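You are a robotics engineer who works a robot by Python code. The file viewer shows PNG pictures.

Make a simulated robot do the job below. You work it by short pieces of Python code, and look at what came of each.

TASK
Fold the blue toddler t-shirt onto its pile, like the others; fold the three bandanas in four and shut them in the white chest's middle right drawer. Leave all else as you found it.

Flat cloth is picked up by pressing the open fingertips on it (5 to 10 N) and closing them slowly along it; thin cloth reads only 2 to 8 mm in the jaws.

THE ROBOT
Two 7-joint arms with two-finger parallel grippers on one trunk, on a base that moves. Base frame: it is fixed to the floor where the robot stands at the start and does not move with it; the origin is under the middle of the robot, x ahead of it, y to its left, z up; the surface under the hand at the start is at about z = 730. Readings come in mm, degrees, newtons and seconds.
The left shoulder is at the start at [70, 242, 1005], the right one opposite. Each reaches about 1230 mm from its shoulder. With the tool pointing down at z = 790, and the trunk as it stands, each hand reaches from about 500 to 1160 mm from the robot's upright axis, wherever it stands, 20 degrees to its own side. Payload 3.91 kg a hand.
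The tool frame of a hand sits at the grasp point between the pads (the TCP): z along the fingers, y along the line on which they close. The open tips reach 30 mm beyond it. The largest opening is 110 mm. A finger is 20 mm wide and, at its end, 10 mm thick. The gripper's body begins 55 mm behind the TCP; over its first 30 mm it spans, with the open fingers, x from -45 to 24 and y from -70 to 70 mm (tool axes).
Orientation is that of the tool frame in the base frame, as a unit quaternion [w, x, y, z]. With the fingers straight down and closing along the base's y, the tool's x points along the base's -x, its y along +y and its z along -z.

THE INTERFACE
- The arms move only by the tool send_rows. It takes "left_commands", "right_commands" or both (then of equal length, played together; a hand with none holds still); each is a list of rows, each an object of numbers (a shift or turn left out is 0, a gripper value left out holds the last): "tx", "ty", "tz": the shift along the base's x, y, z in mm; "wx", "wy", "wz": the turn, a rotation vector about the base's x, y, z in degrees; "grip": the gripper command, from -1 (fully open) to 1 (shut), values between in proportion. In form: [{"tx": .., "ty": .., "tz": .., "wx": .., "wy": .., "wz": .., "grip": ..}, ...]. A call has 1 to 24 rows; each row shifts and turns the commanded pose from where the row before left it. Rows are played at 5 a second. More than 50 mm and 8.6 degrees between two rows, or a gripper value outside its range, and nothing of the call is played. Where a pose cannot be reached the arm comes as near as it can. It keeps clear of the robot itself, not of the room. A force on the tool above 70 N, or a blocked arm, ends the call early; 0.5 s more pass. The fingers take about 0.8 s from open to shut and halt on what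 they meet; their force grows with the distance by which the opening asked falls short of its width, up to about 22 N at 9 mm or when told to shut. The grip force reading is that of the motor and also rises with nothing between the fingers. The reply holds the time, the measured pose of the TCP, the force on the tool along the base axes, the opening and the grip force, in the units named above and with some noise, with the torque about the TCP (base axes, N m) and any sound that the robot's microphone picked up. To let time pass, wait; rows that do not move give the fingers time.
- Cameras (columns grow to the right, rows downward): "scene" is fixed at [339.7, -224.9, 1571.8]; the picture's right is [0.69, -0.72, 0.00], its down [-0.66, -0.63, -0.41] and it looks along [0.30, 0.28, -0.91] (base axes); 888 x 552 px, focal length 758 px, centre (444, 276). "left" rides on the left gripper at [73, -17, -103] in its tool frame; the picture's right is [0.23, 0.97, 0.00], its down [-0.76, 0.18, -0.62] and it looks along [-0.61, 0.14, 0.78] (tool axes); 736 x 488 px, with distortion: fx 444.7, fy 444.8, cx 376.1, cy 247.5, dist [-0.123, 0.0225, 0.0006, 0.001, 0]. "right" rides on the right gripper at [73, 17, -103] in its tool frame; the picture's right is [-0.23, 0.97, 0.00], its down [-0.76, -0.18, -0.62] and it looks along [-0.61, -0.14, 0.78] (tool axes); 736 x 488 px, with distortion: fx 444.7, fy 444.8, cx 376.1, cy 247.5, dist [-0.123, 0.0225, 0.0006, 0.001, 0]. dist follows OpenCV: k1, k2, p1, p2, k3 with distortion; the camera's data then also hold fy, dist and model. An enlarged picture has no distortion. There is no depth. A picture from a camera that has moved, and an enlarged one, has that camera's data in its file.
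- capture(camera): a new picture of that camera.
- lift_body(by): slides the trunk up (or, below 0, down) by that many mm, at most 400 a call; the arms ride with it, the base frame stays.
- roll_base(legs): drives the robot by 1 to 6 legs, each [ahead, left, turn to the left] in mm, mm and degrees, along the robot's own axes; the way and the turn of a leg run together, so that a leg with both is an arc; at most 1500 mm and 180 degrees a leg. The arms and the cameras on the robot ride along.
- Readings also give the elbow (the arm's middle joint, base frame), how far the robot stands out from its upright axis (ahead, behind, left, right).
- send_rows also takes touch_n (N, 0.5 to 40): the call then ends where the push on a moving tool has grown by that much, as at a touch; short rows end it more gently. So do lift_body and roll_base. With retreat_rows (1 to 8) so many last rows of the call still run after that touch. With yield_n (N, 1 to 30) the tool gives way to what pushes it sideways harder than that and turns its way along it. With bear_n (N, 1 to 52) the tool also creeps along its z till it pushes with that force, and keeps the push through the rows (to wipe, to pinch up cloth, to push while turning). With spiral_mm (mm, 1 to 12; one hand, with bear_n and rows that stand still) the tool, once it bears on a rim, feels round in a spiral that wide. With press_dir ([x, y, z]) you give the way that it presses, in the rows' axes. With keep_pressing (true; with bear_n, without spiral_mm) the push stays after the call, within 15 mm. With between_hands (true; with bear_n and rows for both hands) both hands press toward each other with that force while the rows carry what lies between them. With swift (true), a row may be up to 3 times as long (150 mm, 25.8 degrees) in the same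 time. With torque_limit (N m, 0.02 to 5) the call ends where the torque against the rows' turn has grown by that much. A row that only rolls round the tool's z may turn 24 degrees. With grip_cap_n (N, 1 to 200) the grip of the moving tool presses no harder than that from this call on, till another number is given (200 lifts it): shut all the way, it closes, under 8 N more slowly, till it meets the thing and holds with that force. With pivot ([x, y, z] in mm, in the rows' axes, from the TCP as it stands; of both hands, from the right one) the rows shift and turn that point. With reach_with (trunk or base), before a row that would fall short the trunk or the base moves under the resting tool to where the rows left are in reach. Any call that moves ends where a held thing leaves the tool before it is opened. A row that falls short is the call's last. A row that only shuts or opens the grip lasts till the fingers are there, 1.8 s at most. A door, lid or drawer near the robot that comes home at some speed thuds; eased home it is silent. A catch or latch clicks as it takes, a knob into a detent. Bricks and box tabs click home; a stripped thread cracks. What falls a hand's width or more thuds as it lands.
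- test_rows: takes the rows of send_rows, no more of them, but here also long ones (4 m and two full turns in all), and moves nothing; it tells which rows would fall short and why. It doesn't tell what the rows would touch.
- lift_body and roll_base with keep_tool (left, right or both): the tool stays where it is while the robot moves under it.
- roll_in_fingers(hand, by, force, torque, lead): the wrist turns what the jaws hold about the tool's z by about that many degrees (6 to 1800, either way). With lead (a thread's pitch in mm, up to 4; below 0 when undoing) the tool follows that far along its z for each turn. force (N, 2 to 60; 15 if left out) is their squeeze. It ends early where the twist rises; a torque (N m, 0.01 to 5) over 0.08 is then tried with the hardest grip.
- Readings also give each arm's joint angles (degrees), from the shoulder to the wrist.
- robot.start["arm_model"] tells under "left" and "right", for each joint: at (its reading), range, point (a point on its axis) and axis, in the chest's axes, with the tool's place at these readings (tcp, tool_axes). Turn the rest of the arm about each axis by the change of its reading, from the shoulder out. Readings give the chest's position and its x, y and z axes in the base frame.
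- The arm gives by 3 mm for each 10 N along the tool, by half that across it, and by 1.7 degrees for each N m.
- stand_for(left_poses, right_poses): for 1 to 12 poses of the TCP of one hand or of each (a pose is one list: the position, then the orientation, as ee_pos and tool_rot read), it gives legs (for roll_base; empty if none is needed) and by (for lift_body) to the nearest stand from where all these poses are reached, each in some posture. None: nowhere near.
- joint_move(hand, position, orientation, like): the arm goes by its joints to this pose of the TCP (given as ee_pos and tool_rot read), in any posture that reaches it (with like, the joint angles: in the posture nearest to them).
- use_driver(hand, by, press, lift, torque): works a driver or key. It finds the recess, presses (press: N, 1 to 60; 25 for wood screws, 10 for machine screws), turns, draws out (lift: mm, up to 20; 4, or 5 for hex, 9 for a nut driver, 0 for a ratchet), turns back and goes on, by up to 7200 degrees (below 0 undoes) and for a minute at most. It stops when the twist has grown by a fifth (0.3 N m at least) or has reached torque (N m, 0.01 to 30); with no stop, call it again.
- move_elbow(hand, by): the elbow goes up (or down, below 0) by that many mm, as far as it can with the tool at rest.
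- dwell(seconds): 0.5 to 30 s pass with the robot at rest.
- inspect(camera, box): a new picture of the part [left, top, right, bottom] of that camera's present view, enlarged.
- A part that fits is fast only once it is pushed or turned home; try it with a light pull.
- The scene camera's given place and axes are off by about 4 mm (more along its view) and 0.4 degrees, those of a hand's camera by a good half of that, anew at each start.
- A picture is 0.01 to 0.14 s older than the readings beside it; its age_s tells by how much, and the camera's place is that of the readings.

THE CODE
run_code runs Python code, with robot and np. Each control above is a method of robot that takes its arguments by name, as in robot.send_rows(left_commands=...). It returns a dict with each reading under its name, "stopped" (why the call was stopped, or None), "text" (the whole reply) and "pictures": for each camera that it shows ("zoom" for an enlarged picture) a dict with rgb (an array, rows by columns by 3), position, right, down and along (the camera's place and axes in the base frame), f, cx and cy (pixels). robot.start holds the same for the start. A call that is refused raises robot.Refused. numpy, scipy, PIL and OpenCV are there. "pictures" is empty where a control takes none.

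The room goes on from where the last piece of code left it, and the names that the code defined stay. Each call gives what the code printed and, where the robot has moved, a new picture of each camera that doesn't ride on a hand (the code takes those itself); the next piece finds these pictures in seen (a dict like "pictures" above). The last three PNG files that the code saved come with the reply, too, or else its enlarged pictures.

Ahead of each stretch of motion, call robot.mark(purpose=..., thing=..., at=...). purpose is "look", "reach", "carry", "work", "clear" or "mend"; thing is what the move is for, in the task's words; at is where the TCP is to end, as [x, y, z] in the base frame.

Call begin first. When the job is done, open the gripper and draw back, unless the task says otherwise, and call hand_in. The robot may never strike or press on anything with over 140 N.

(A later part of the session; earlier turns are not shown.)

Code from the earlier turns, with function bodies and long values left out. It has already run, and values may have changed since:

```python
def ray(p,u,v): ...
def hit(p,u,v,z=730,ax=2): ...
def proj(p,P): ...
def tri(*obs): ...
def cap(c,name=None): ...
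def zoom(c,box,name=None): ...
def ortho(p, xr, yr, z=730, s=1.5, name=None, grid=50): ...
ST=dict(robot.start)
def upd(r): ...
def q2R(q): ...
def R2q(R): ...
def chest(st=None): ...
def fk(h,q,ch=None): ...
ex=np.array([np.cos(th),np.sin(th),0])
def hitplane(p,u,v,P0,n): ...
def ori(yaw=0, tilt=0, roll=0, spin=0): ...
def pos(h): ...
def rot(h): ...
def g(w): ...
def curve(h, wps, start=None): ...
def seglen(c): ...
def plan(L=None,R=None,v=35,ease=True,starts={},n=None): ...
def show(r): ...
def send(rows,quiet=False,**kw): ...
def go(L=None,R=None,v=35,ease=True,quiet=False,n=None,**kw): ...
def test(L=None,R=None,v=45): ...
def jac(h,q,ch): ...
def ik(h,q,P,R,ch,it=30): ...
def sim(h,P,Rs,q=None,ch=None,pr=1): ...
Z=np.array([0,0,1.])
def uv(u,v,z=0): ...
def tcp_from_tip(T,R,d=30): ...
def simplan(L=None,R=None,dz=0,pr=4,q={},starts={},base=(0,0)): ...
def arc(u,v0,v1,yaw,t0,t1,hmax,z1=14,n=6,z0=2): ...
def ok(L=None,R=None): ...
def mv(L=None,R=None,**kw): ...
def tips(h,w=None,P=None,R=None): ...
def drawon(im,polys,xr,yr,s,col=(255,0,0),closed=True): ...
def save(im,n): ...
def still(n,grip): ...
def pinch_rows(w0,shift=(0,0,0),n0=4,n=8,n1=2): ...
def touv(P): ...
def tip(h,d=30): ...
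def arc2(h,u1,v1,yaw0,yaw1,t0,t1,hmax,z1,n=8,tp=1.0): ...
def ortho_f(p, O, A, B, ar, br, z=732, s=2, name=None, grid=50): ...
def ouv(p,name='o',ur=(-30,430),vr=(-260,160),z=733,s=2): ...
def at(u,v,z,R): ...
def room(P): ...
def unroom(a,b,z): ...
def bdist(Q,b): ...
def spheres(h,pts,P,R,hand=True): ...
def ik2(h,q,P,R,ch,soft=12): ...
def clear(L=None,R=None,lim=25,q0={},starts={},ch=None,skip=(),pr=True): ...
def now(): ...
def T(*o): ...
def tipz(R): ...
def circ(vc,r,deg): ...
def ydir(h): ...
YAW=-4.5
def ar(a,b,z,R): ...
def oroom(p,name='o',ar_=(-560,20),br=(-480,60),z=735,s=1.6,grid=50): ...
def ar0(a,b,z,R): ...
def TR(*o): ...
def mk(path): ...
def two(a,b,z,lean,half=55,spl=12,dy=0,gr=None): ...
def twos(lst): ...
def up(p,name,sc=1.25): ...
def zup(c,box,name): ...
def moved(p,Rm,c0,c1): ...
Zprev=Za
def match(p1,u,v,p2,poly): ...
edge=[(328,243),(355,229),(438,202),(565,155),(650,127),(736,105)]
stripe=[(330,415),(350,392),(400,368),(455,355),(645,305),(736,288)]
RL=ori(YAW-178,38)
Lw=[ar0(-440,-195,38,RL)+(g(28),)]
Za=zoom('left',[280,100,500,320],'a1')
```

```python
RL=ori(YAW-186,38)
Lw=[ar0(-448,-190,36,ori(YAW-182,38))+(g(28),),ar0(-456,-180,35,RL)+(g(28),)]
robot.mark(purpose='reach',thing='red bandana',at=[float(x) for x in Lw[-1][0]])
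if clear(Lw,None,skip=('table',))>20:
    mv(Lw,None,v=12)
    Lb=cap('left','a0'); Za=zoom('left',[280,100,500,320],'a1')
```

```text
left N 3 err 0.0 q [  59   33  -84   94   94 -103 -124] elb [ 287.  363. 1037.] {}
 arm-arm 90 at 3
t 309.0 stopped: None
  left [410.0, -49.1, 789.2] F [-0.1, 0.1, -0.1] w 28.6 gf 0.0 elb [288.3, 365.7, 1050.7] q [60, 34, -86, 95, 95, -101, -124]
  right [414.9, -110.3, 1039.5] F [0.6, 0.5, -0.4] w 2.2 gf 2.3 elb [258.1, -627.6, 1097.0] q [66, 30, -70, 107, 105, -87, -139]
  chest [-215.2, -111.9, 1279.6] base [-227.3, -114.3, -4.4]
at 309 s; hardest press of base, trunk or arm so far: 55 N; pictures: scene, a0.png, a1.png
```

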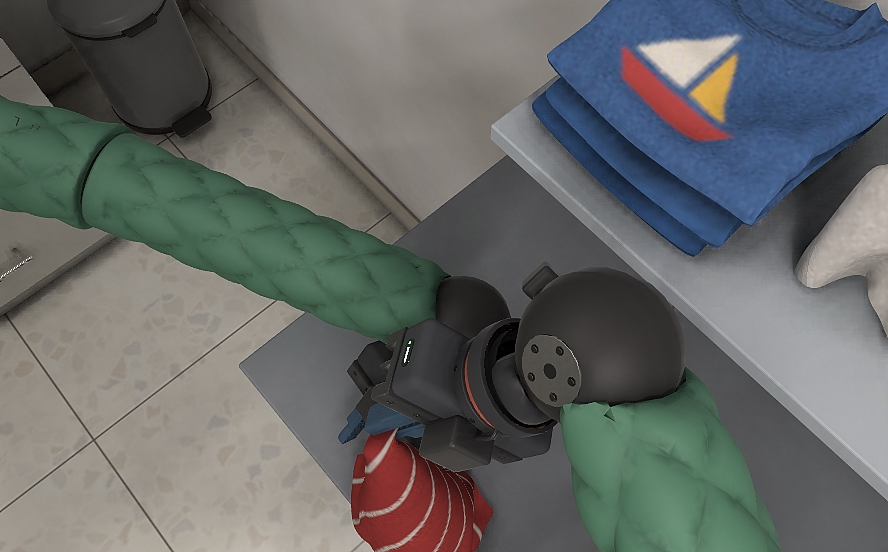

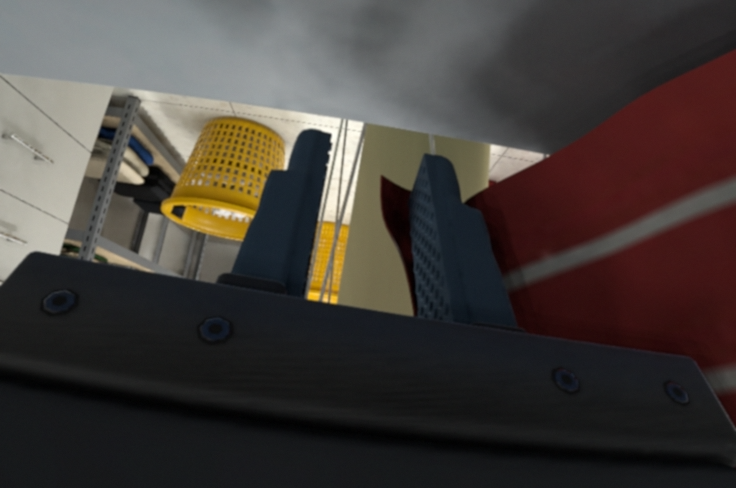

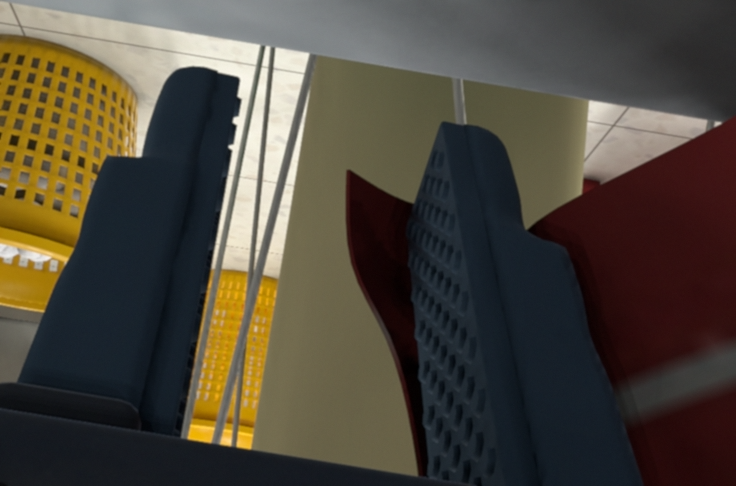

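```python
Zs=zoom('scene',[315,385,425,500],'a0')
P_=pos('left');R_=rot('left')
for d in (-15,-5,5,15,25):
    X=hitplane(Za,348,171,tip('left')+ex*d,ex); print(d,(R_.T@(X-P_)).round(1),np.round(proj(Zs,X)),np.linalg.norm(X-tip('right')).round(1))
```

```text
-15 [-7.1  3.  44.9] [[330. 362.]] 263.6
-5 [-2.   1.6 35.4] [[362. 327.]] 258.4
5 [ 3.2  0.3 25.9] [[394. 292.]] 253.7
15 [ 8.4 -1.  16.4] [[426. 256.]] 249.3
25 [13.5 -2.4  6.9] [[459. 220.]] 245.3
at 309 s; hardest press of base, trunk or arm so far: 55 N; pictures: a0.png
```

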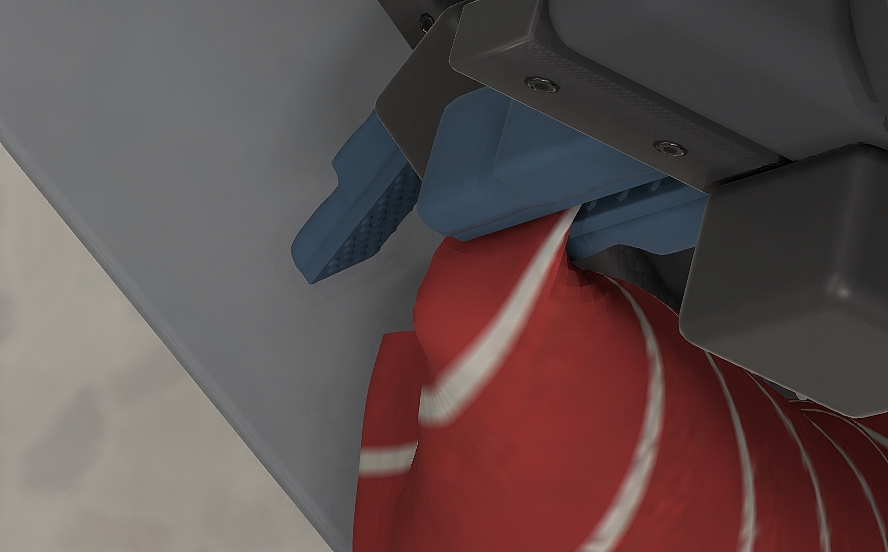

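```python
print([[np.round(proj(Zs,x)).tolist() for x in q] for q in tips('left')])
print([[np.round(proj(Za,x)).tolist() for x in q] for q in tips('left')])
X,e=tri((Za,348,171),(Zs,385,333));print(e,(R_.T@(X-P_)).round(1),room(X).round())
```

```text
[[[[306.0, 268.0]], [[372.0, 238.0]], [[348.0, 202.0]], [[281.0, 231.0]]], [[[377.0, 375.0]], [[443.0, 342.0]], [[468.0, 380.0]], [[403.0, 413.0]]]]
[[[[240.0, 211.0]], [[262.0, 98.0]], [[195.0, 83.0]], [[177.0, 199.0]]], [[[412.0, 245.0]], [[448.0, 137.0]], [[511.0, 150.0]], [[470.0, 256.0]]]]
[2.3, 2.3] [-0.   3.5 33.1] [[-458. -183.  763.]]
at 309 s; hardest press of base, trunk or arm so far: 55 N; pictures: none, as the robot has not moved
```

```python
RL=ori(YAW-182,57)
Lw=[ar0(-456,-183,35,RL)+(g(28),)]
print([ (x[2],np.round(room(x[0])[0]),x[1]) for x in spheres('left',jac('left',ST['left_joint angles'],chest())[0],Lw[0][0],RL) if x[2] in('cam',)])
c_=clear(Lw,None);print(c_)
```

```text
[('cam', array([-304., -171.,  776.]), 22)]
left N 5 err 0.0 q [  68   29 -100   83  118 -103 -127] elb [ 331.  324. 1087.] {'table': (24, 'cam', 5)}
 arm-arm 89 at 0
24
at 309 s; hardest press of base, trunk or arm so far: 55 N; pictures: none, as the robot has not moved
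```

```python
robot.mark(purpose='reach',thing='red bandana',at=[float(x) for x in Lw[-1][0]])
mv(Lw,None,v=25)
Lb=cap('left','a0'); Za=zoom('left',[280,100,500,320],'a1'); Zs=zoom('scene',[315,385,425,500],'a2')
```

```text
t 310.8 stopped: None
  left [417.5, -51.3, 782.0] F [1.5, -0.5, 0.0] w 28.6 gf 0.0 elb [320.7, 328.2, 1073.2] q [65, 30, -95, 83, 115, -105, -126]
  right [414.8, -110.4, 1039.5] F [0.3, 0.2, 0.2] w 2.2 gf 2.9 elb [258.1, -627.6, 1097.0] q [66, 30, -70, 107, 105, -87, -139]
  chest [-213.8, -111.7, 1279.8] base [-227.3, -114.3, -4.4]
at 311 s; hardest press of base, trunk or arm so far: 55 N; pictures: scene, a0.png, a1.png, a2.png
```

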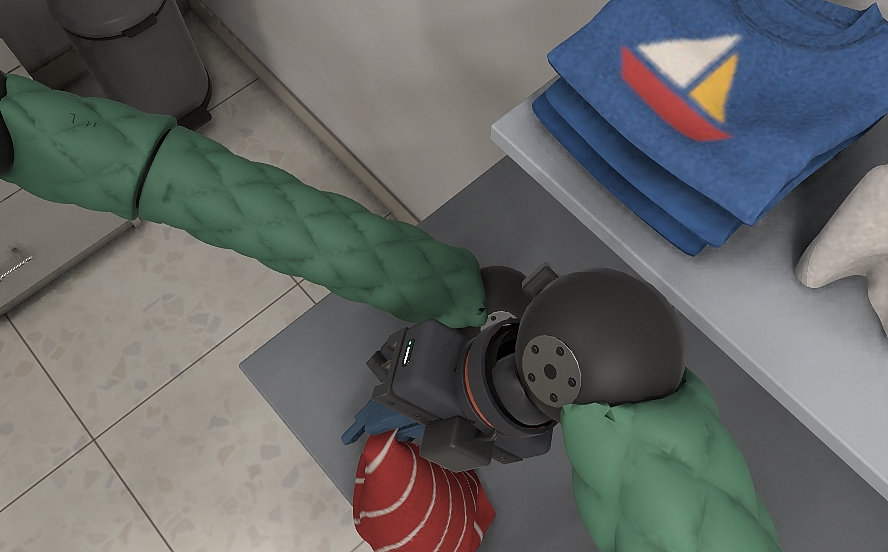

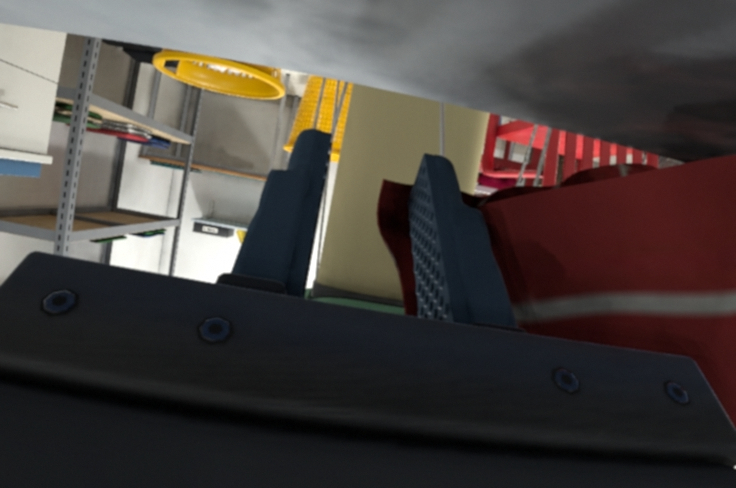

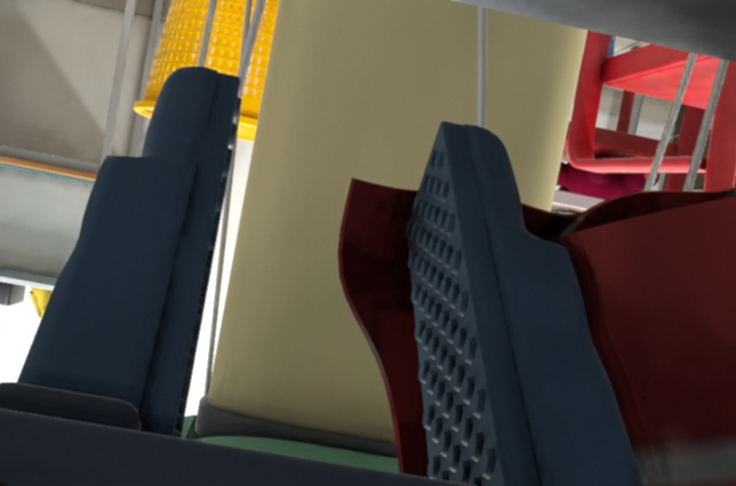

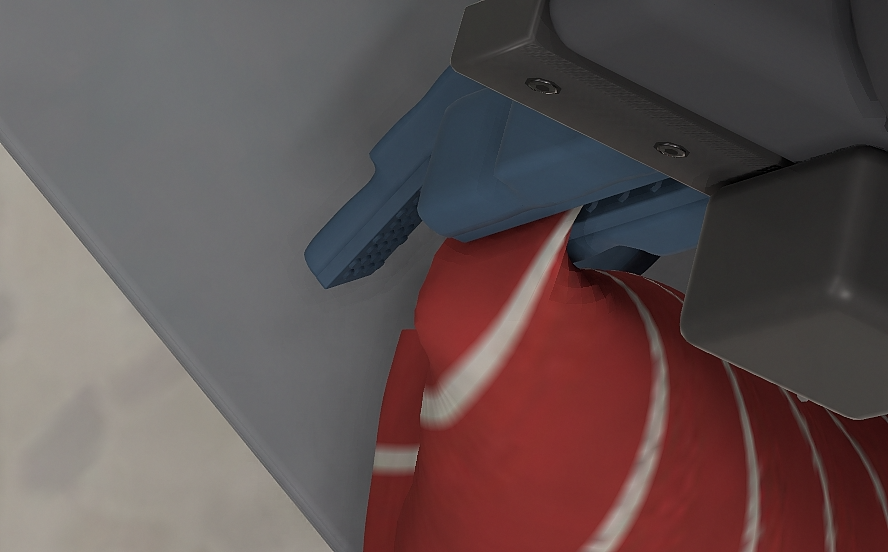

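```python
RL=ori(YAW-178,57)
Lw=[ar0(-470,-178,36,RL)+(g(18),)]
robot.mark(purpose='reach',thing='red bandana',at=[float(x) for x in Lw[-1][0]])
mv(Lw,None,v=10)
Za=zoom('left',[280,100,500,320],'a1'); Zs=zoom('scene',[315,385,425,500],'a2')
```

```text
t 312.5 stopped: None
  left [401.2, -43.3, 781.8] F [0.2, 0.0, 0.7] w 18.0 gf 0.0 elb [303.4, 348.9, 1066.4] q [64, 32, -94, 86, 116, -102, -122]
  right [414.9, -110.2, 1039.4] F [0.4, 0.5, -0.3] w 2.2 gf 3.0 elb [258.1, -627.6, 1097.0] q [66, 30, -70, 107, 105, -87, -139]
  chest [-214.0, -111.5, 1279.8] base [-227.3, -114.3, -4.4]
at 313 s; hardest press of base, trunk or arm so far: 55 N; pictures: scene, a1.png, a2.png
```

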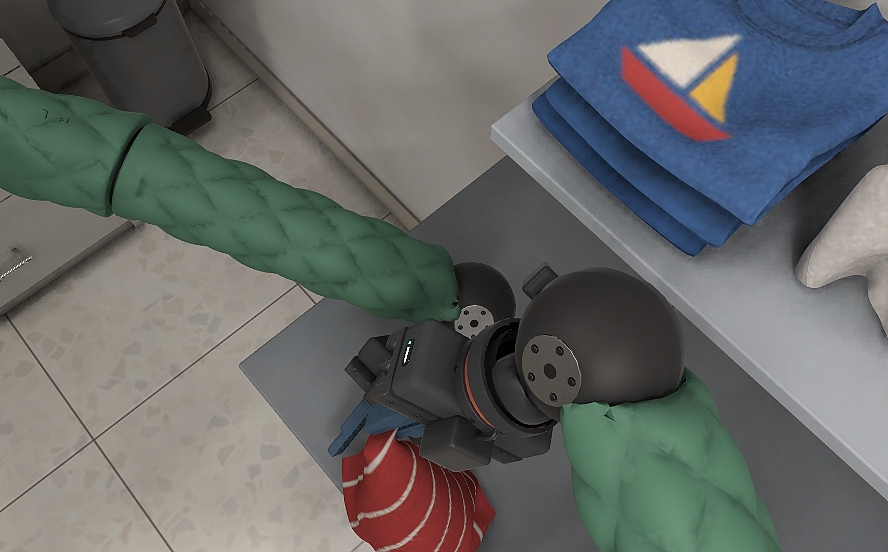

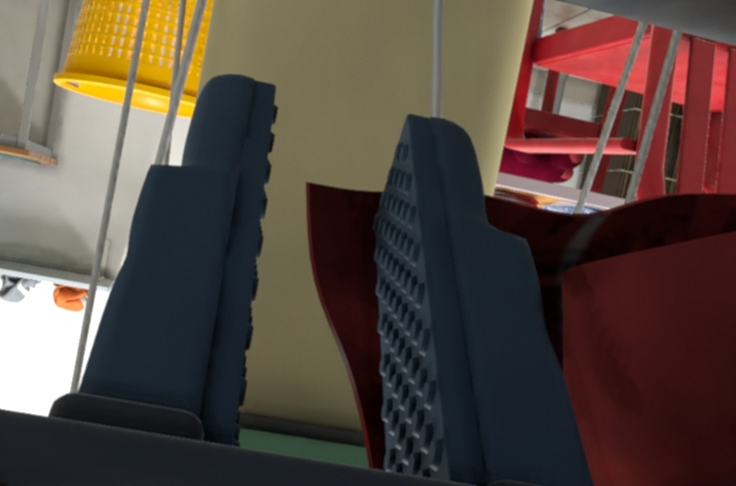

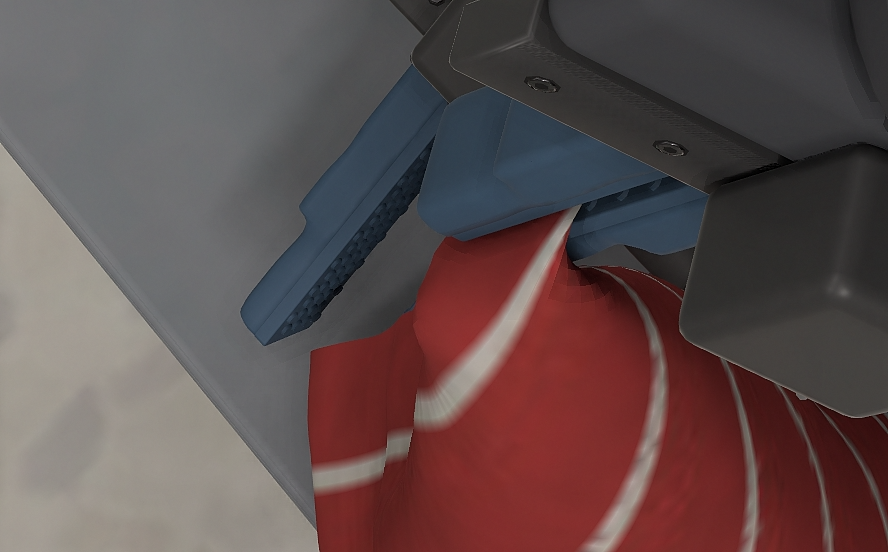

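```python
RL=ori(YAW-128,55)
Lw=[ar0(-476,-173,37,ori(YAW-153,56))+(g(30),),ar0(-483,-180,37,RL)+(g(30),)]
robot.mark(purpose='reach',thing='red bandana',at=[float(x) for x in Lw[-1][0]])
if clear(Lw,None)>15:
    mv(Lw,None,v=30)
    Za=zoom('left',[280,100,500,320],'a1'); Zs=zoom('scene',[295,385,425,520],'a2')
```

```text
left N 10 err 0.0 q [ 56  48 -87 100 122 -66 -95] elb [ 214.  481. 1062.] {'table': (24, 'cam', 0)}
 arm-arm 152 at 0
t 315.3 stopped: None
  left [383.1, -27.1, 784.6] F [-0.1, 1.3, 0.1] w 29.9 gf 0.0 elb [212.4, 477.8, 1061.3] q [56, 48, -87, 100, 122, -66, -95]
  right [415.1, -109.9, 1039.4] F [-0.3, 0.4, -0.8] w 2.2 gf 2.1 elb [258.1, -627.6, 1097.0] q [66, 30, -70, 107, 105, -87, -139]
  chest [-213.6, -111.0, 1279.3] base [-227.3, -114.3, -4.4]
at 316 s; hardest press of base, trunk or arm so far: 55 N; pictures: scene, a1.png, a2.png
```

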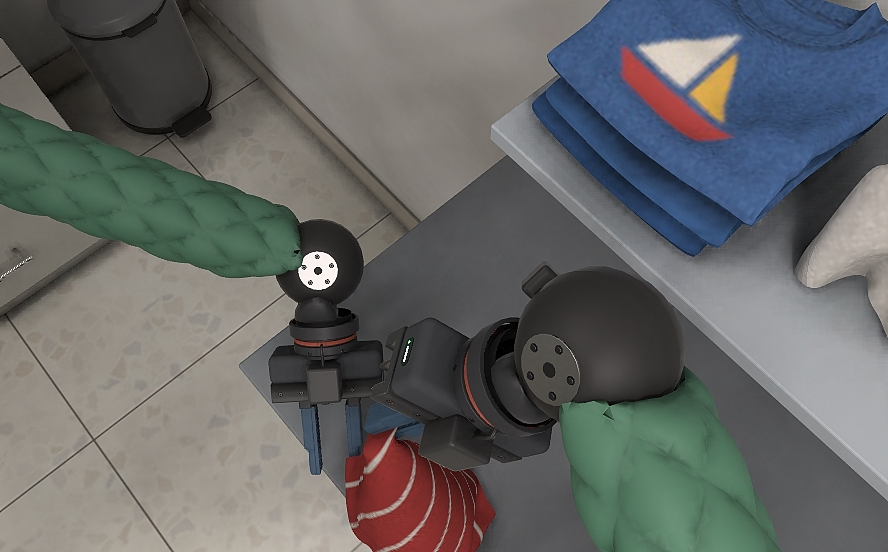

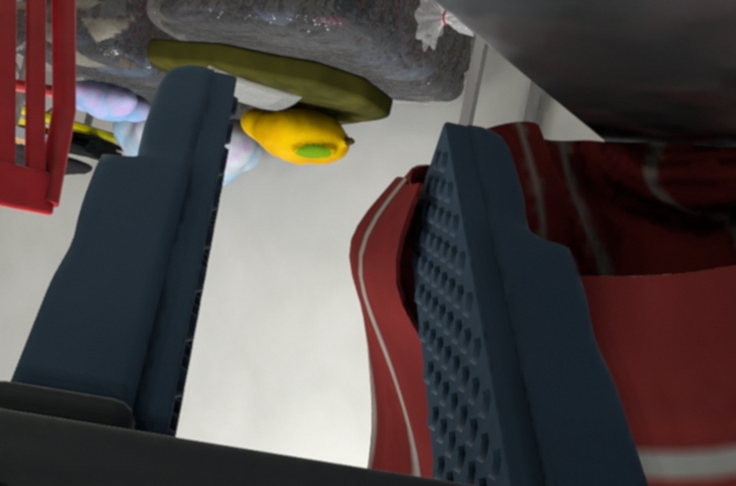

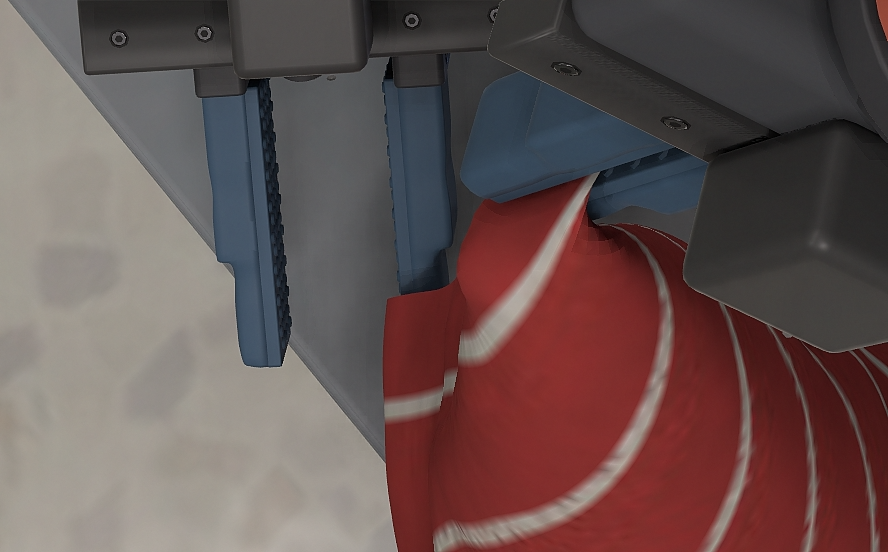

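```python
RL=rot('left'); yv=RL[:,1]; yv=yv if yv@ex>0 else -yv
u_=RL[:,2].copy();u_[2]=0;u_/=np.linalg.norm(u_)
tgt=pos('left')+yv*9+u_*6+Z*2
robot.mark(purpose='reach',thing='red bandana',at=[float(x) for x in tgt])
d=(tgt-pos('left'))/5
rows=[dict(tx=float(d[0]),ty=float(d[1]),tz=float(d[2]),grip=g(w)) for w in(26,20,13,6,0)]+[dict(tz=0.05,grip=1.0)]*2
send({'left_commands':rows})
Za=zoom('left',[280,100,500,320],'a1'); Zs=zoom('scene',[295,385,425,520],'a2')
```

```text
t 317.3 stopped: None
  left [383.2, -35.3, 786.1] F [-0.2, -0.7, 0.0] w 1.9 gf 22.2 elb [215.3, 471.0, 1061.6] q [56, 47, -87, 100, 121, -66, -94]
  right [414.9, -109.7, 1039.4] F [0.8, -0.2, -0.4] w 2.2 gf 3.0 elb [258.1, -627.6, 1097.0] q [66, 30, -70, 107, 105, -87, -139]
  chest [-213.5, -111.1, 1279.3] base [-227.3, -114.3, -4.4]
at 317 s; hardest press of base, trunk or arm so far: 55 N; pictures: scene, a1.png, a2.png
```

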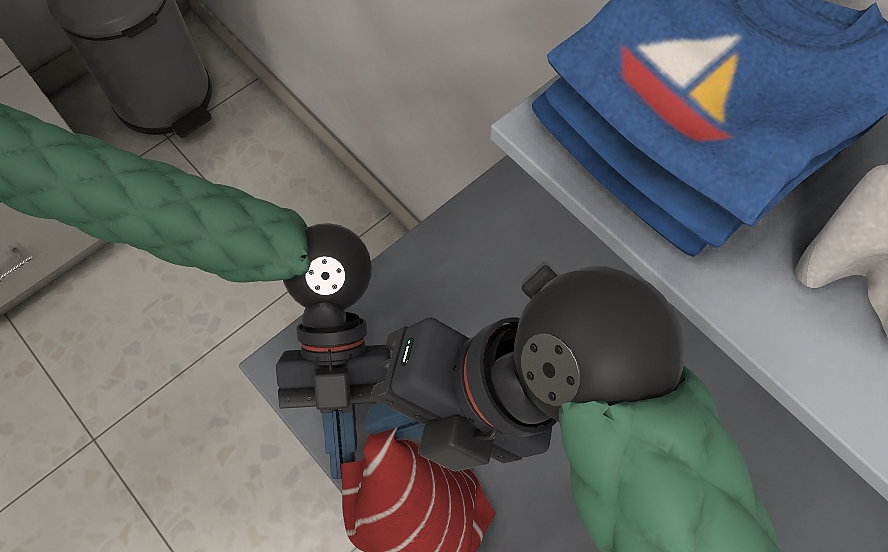

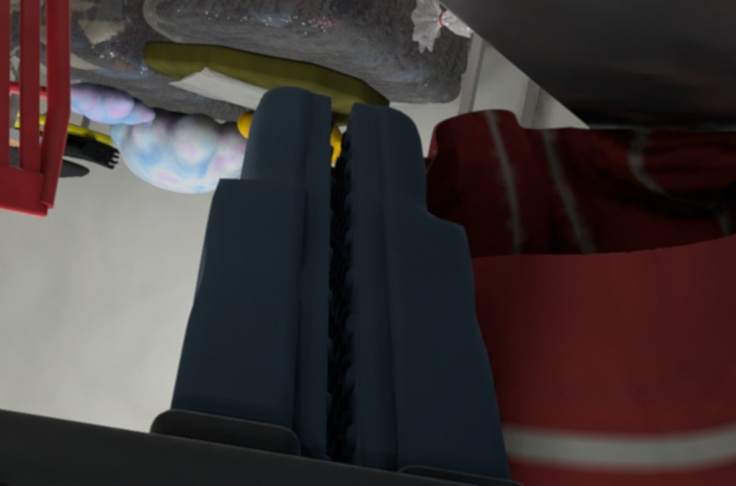

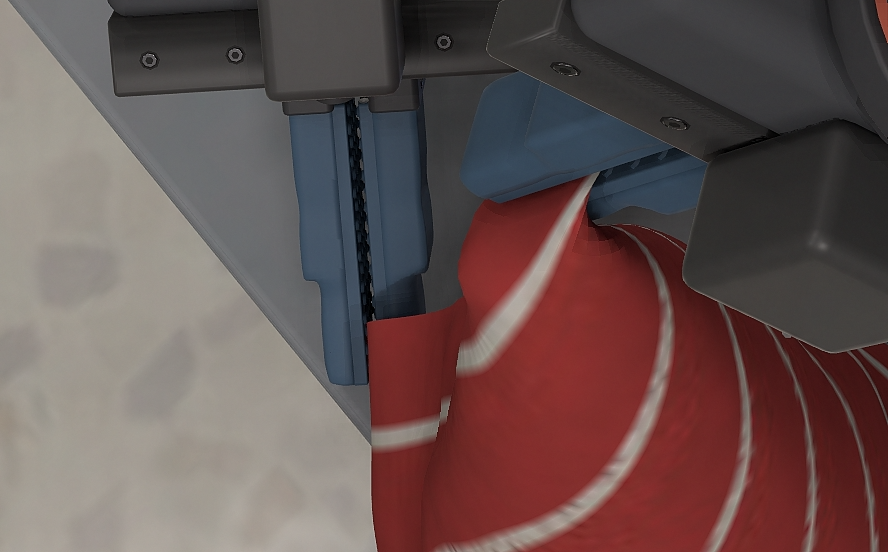

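```python
Lw=[ar0(-470,-135,85,ori(YAW-115,45)),ar0(-440,-95,170,ori(YAW-102,32))]
Rw=[ar0(-435,-250,295,ori(YAW+195,5,-38)),ar0(-425,-280,310,ori(YAW+175,0,-41))]
print([np.linalg.norm((a[0]+a[1][:,2]*30)-(b[0]+b[1][:,2]*30)).round() for a,b in zip(Lw,Rw)])
c_=clear(Lw,Rw);print(c_)
robot.mark(purpose='work',thing='red bandana',at=[float(x) for x in Lw[-1][0]])
if c_>15:
    mv(Lw,Rw,v=28)
    Lb=cap('left','a0');Ra2=cap('right','a1')
```

```text
[np.float64(242.0), np.float64(232.0)]
left N 9 err 0.0 q [ 71  61 -88 117 100 -60 -54] elb [ 174.  563. 1182.] {'table': (34, 'cam', 0)}
right N 9 err 0.0 q [  62   44  -65  123   84  -64 -103] elb [ 176. -731. 1097.] {'shelf': (41, 'cam', 0)}
 arm-arm 213 at 0
34
t 320.6 stopped: None
  left [415.1, 51.1, 925.2] F [-0.8, -0.7, 0.7] w 1.9 gf 22.4 elb [167.4, 561.6, 1186.3] q [71, 61, -89, 117, 100, -59, -55]
  right [411.5, -165.4, 1062.8] F [-0.2, -0.1, 0.0] w 2.2 gf 3.0 elb [173.6, -728.3, 1094.8] q [62, 43, -65, 123, 83, -64, -102]
  chest [-216.4, -110.9, 1279.3] base [-227.3, -114.3, -4.4]
at 321 s; hardest press of base, trunk or arm so far: 55 N; pictures: scene, a0.png, a1.png
```

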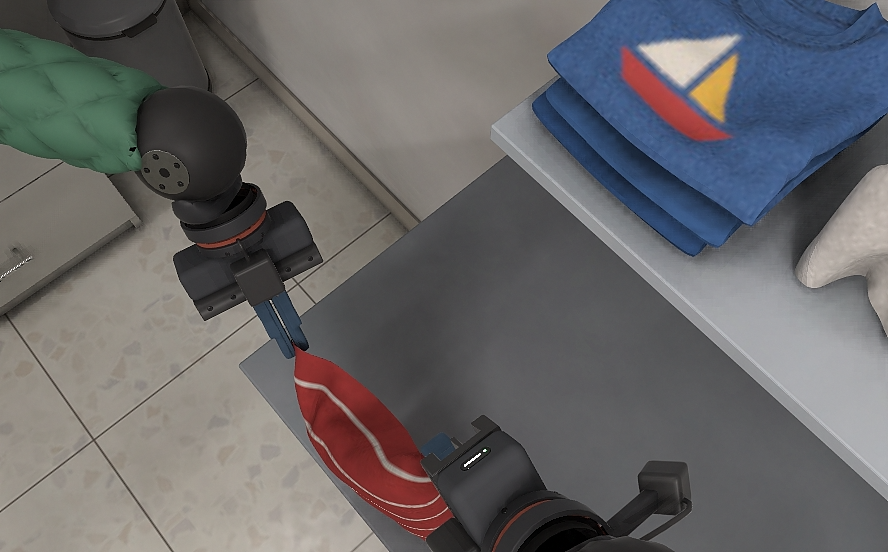

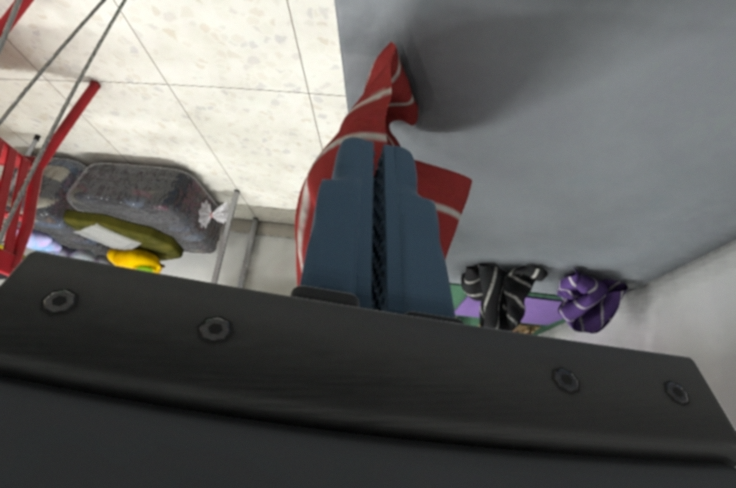

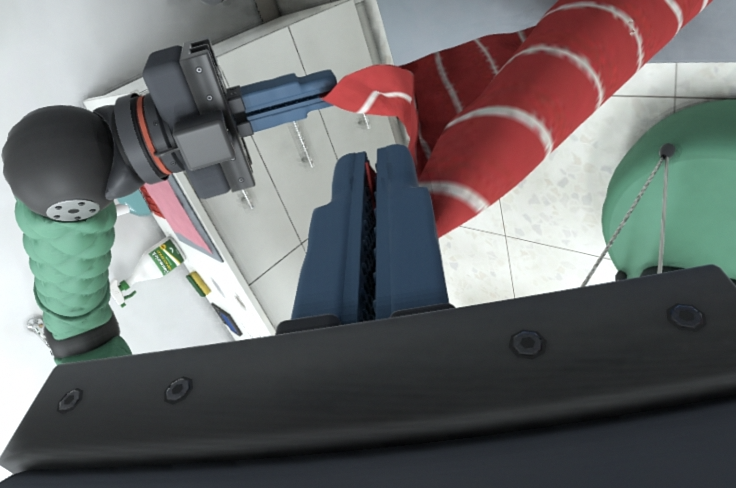

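```python
Rch3=Ra2
Lw=[ar0(-420,-80,255,ori(YAW-95,22,5)),ar0(-410,-85,325,ori(YAW-90,12,10))]
Rw=[ar0(-415,-318,320,ori(YAW+160,-8,-43)),ar0(-410,-343,325,ori(YAW+145,-15,-45))]
print([np.linalg.norm((a[0]+a[1][:,2]*30)-(b[0]+b[1][:,2]*30)).round() for a,b in zip(Lw,Rw)])
c_=clear(Lw,Rw);print(c_)
robot.mark(purpose='work',thing='red bandana',at=[float(x) for x in Lw[-1][0]])
if c_>15:
    mv(Lw,Rw,v=28)
    Lb=cap('left','a0');Ra2=cap('right','a1')
```

```text
[np.float64(247.0), np.float64(258.0)]
left N 8 err 0.0 q [ 87  59 -87 125  85 -76 -25] elb [ 201.  551. 1262.] {}
right N 8 err 0.0 q [ 57  47 -64 136  41 -73 -57] elb [ 137. -755. 1084.] {}
 arm-arm 208 at 8
86
t 324.0 stopped: None
  left [443.5, 52.1, 1085.0] F [0.0, -0.9, -0.2] w 1.9 gf 21.6 elb [193.6, 549.2, 1268.9] q [87, 60, -87, 125, 84, -76, -25]
  right [403.7, -225.6, 1075.5] F [-0.4, 0.2, 0.0] w 2.2 gf 2.6 elb [132.1, -757.5, 1080.7] q [56, 47, -63, 136, 40, -74, -57]
  chest [-216.2, -111.5, 1280.9] base [-227.3, -114.3, -4.4]
at 325 s; hardest press of base, trunk or arm so far: 55 N; pictures: scene, a0.png, a1.png
```

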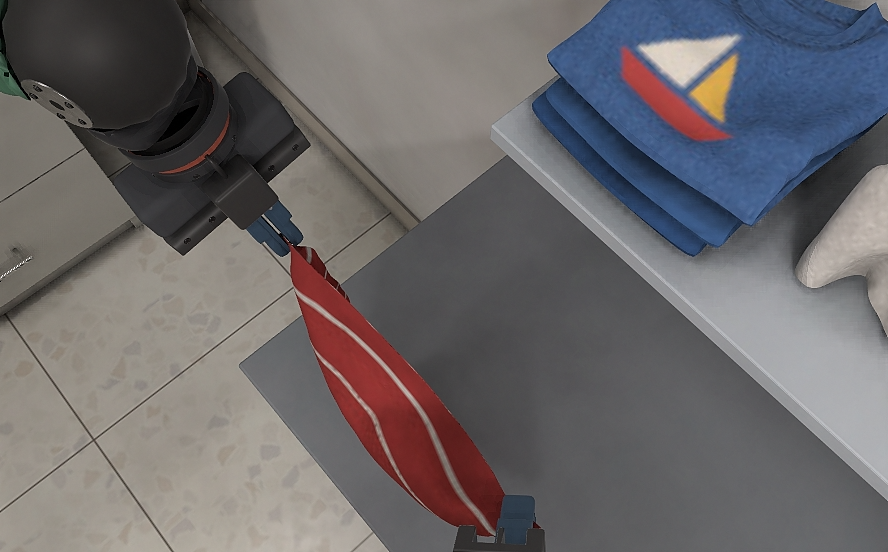

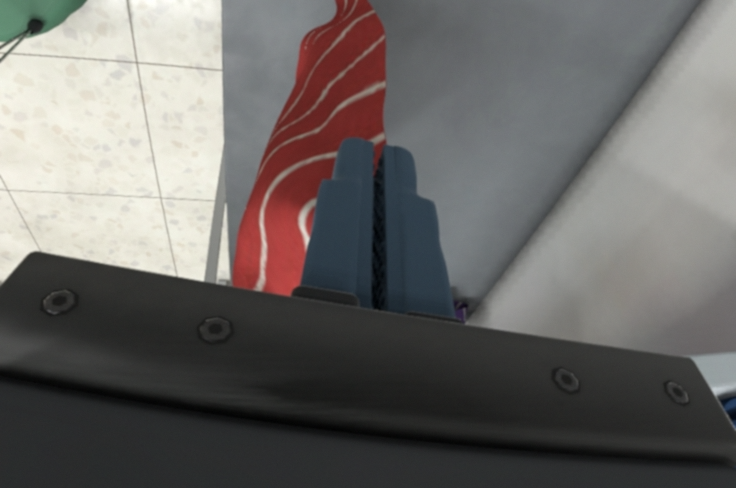

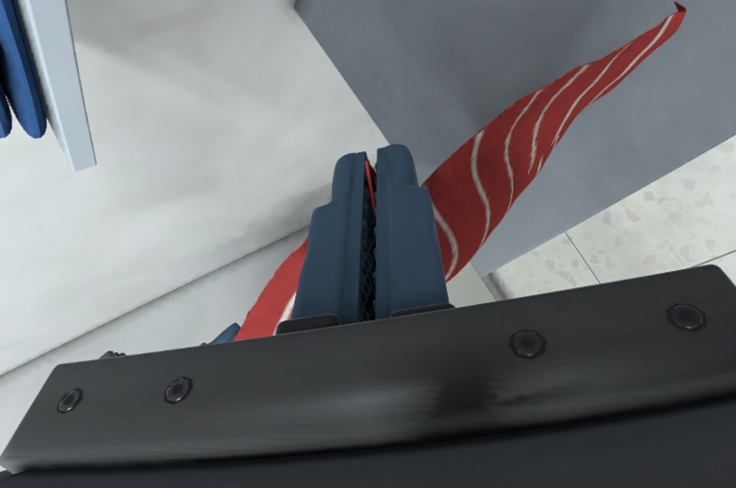

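```python
Zs=zoom('scene',[260,215,560,552],'a0'); Zb=zoom('right',[600,0,736,90],'a1'); Za=zoom('left',[280,0,420,90],'a2')
print(room(tip('left')).round(),room(tip('right')).round())
```

```text
[[-407.  -85. 1056.]] [[-411. -346. 1055.]]
at 326 s; hardest press of base, trunk or arm so far: 55 N; pictures: a0.png, a1.png, a2.png
```

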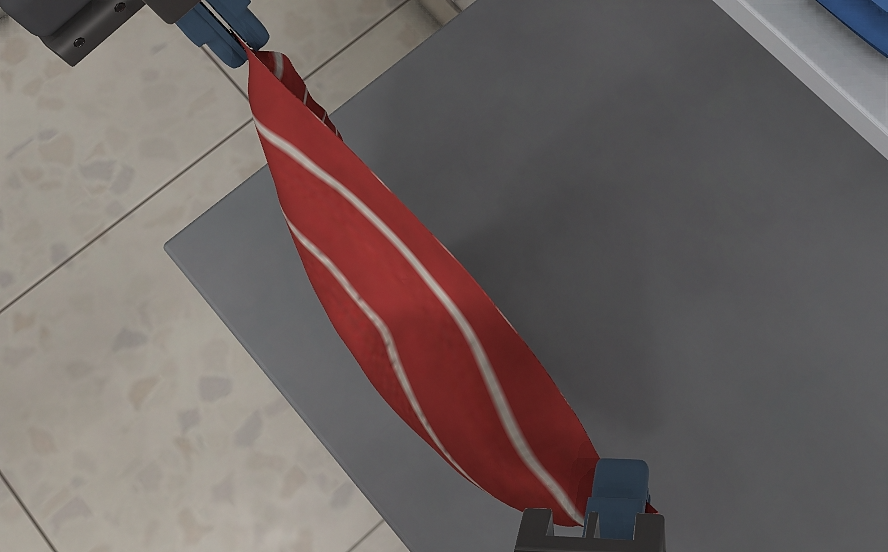

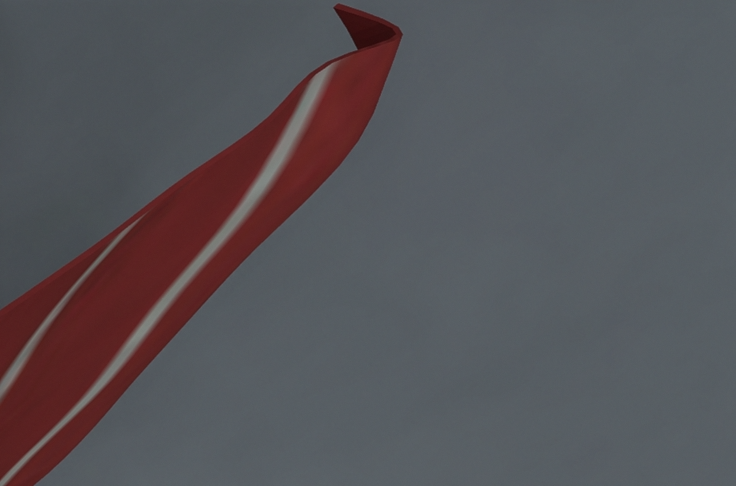

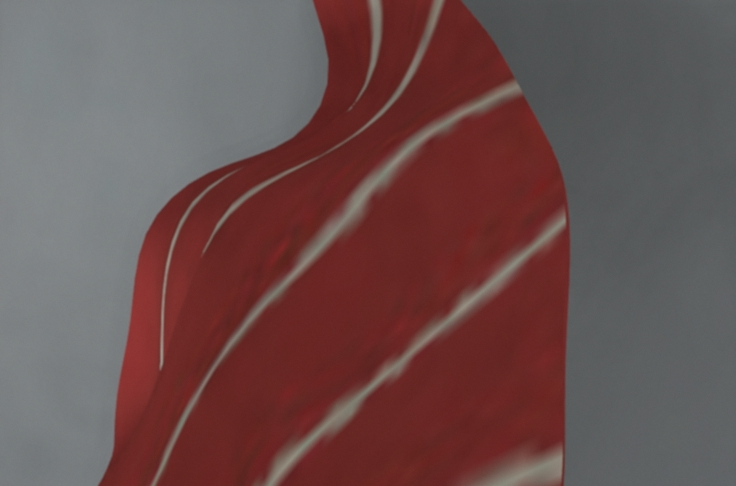

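```python
def pair(a,z,RL_,RR_,bl=-85,sep=263,da=0,gl=None,gr_=None):
    return ar0(a,bl,z,RL_)+(gl,),ar0(a+da,bl-sep,z,RR_)+(gr_,)
def pairs(lst):
    o=[pair(*x) if not isinstance(x,dict) else pair(**x) for x in lst];return [x[0] for x in o],[x[1] for x in o]
RL0=ori(YAW-90,10,12);RR0=ori(YAW+140,-15,-48)
Lw,Rw=pairs([(-345,300,RL0,RR0),(-325,262,RL0,RR0),(-380,195,RL0,RR0),(-445,128,RL0,RR0)])
c_=clear(Lw,Rw);print(c_)
robot.mark(purpose='work',thing='red bandana',at=[float(x) for x in Lw[-1][0]])
if c_>15:
    mv(Lw,Rw,v=22)
    Lb=cap('left','a0');Ra2=cap('right','a1')
```

```text
left N 10 err 0.0 q [ 73  59 -97 126  62 -65 -19] elb [ 192.  548. 1185.] {'shelf': (53, 'body', 4)}
right N 10 err 0.0 q [ 37  48 -70 132  13 -62 -50] elb [  44. -750.  980.] {}
 arm-arm 210 at 3
53
t 329.9 stopped: None
  left [403.8, 53.8, 887.9] F [-0.5, -0.5, 0.3] w 1.9 gf 21.8 elb [186.7, 550.6, 1187.5] q [73, 59, -96, 126, 62, -65, -20]
  right [368.8, -223.6, 877.8] F [-0.2, 0.2, -0.5] w 2.2 gf 2.2 elb [42.8, -750.2, 974.4] q [37, 47, -69, 132, 13, -62, -50]
  chest [-218.4, -110.7, 1280.8] base [-227.3, -114.3, -4.4]
at 330 s; hardest press of base, trunk or arm so far: 55 N; pictures: scene, a0.png, a1.png
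```

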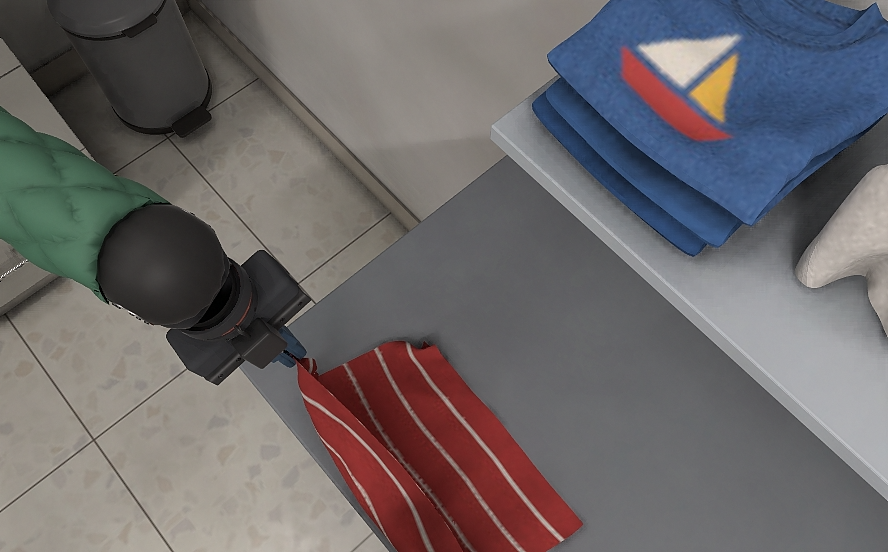

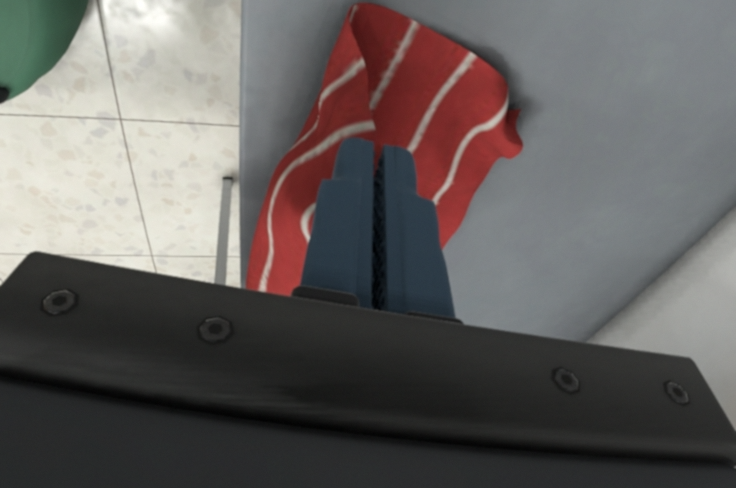

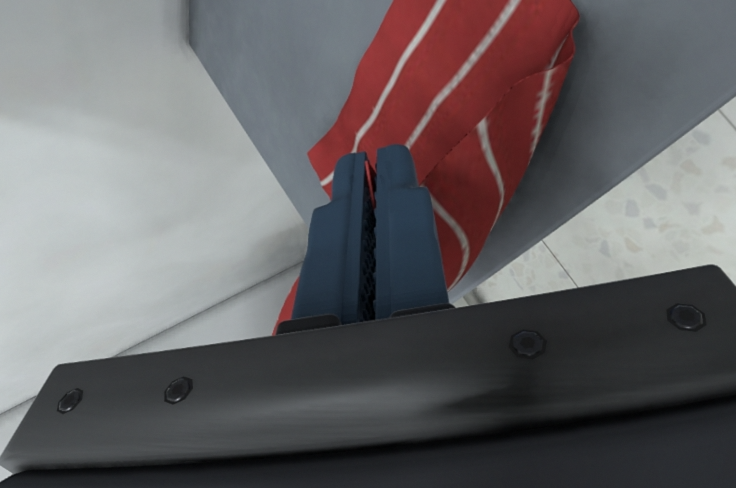

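```python
S=cap('scene','s'); oroom(S,'a0',(-520,-230),(-420,0),z=733,s=2.4)
Zs=zoom('scene',[370,315,470,385],'a1'); Za=zoom('left',[440,40,560,180],'a2')
```

```text
at 330 s; hardest press of base, trunk or arm so far: 55 N; pictures: a0.png, a1.png, a2.png
```

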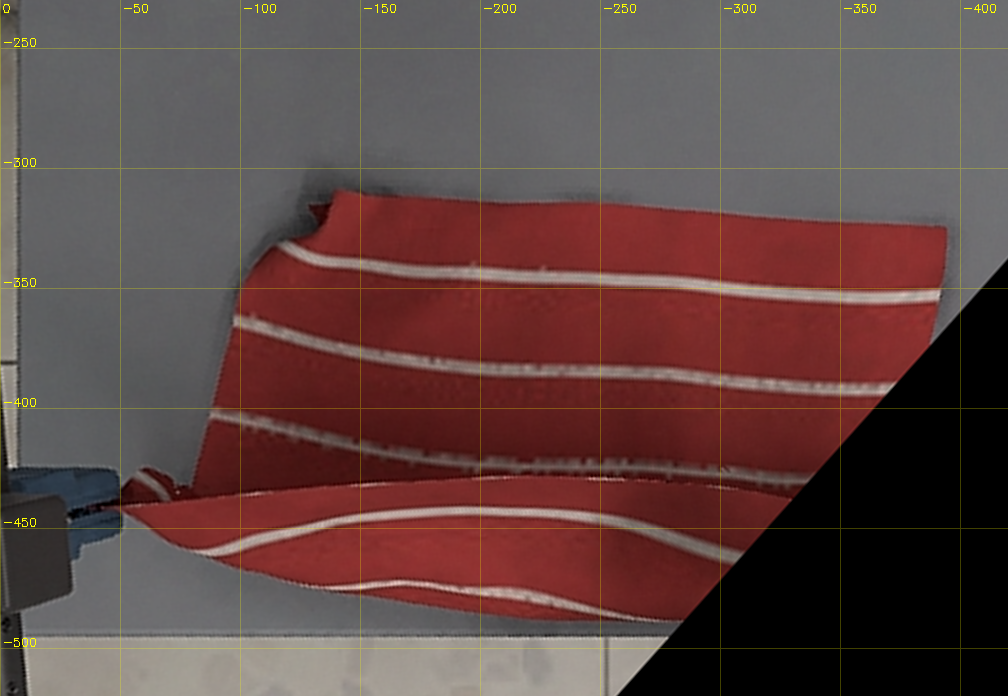

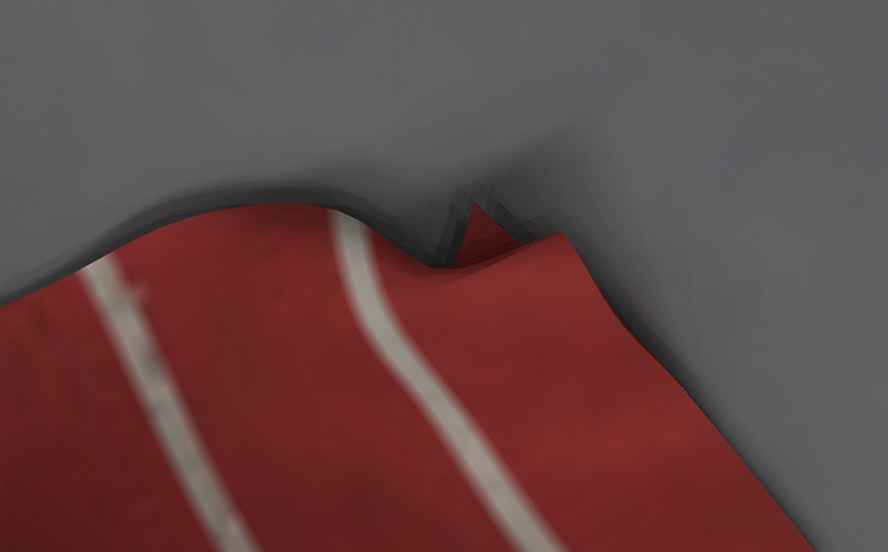

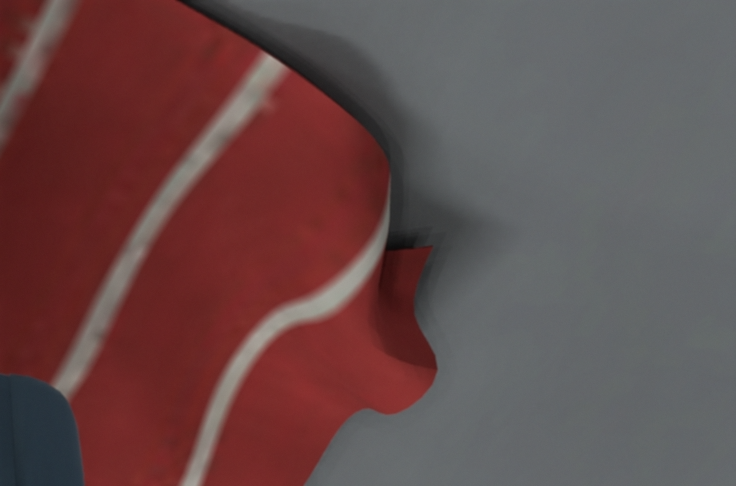

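```python
RL1=ori(YAW-90,10,0);RR1=ori(YAW+137,-8,-52)
Lw,Rw=pairs([dict(a=-405,z=112,RL_=ori(YAW-90,10,8),RR_=RR0,bl=-97,da=-5),dict(a=-355,z=72,RL_=ori(YAW-90,10,4),RR_=RR1,bl=-112,da=-11),dict(a=-322,z=20,RL_=RL1,RR_=RR1,bl=-121,da=-15)])
c_=clear(Lw,Rw,skip=('table',));print(c_)
print([ (x[2],np.round(room(x[0])[0]),x[1]) for x in spheres('right',jac('right',clear.q['right'],chest())[0],Rw[-1][0],RR1) if x[2] in('cam','body')])
robot.mark(purpose='work',thing='red bandana',at=[float(x) for x in Lw[-1][0]])
if c_>15:
    mv(Lw,Rw,v=20)
    Lb=cap('left','a0');Ra2=cap('right','a1');S=cap('scene','s'); oroom(S,'a2',(-520,-230),(-420,0),z=738,s=2.4)
```

```text
left N 7 err 0.1 q [ 70  43 -96  98  78 -64 -34] elb [ 276.  443. 1132.] {}
right N 7 err 0.2 q [ 37  47 -70 111  18 -37 -55] elb [  43. -745.  975.] {}
 arm-arm 210 at 0
70
[('cam', array([-381., -510.,  824.]), 22), ('body', array([-420., -390.,  798.]), 2), ('body', array([-452., -414.,  828.]), 2), ('body', array([-348., -414.,  854.]), 2), ('body', array([-380., -438.,  885.]), 2), ('body', array([-402., -471.,  753.]), 2), ('body', array([-434., -495.,  784.]), 2), ('body', array([-380., -377.,  850.]), 2), ('body', array([-412., -401.,  881.]), 2), ('body', array([-434., -434.,  749.]), 2), ('body', array([-466., -458.,  780.]), 2), ('body', array([-429., -399.,  782.]), 2), ('body', array([-460., -423.,  813.]), 2), ('body', array([-412., -381.,  814.]), 2), ('body', array([-443., -405.,  844.]), 2)]
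t 332.9 stopped: None
  left [531.2, 7.7, 776.9] F [0.4, -0.1, -0.7] w 1.9 gf 21.9 elb [274.1, 442.9, 1136.2] q [70, 44, -97, 98, 78, -63, -34]
  right [471.8, -272.2, 766.5] F [-0.2, 0.5, 0.5] w 2.2 gf 2.7 elb [41.7, -746.2, 969.9] q [36, 47, -69, 112, 17, -38, -54]
  chest [-215.0, -112.3, 1280.7] base [-227.3, -114.3, -4.4]
at 333 s; hardest press of base, trunk or arm so far: 55 N; pictures: scene, a1.png, s.png, a2.png
```

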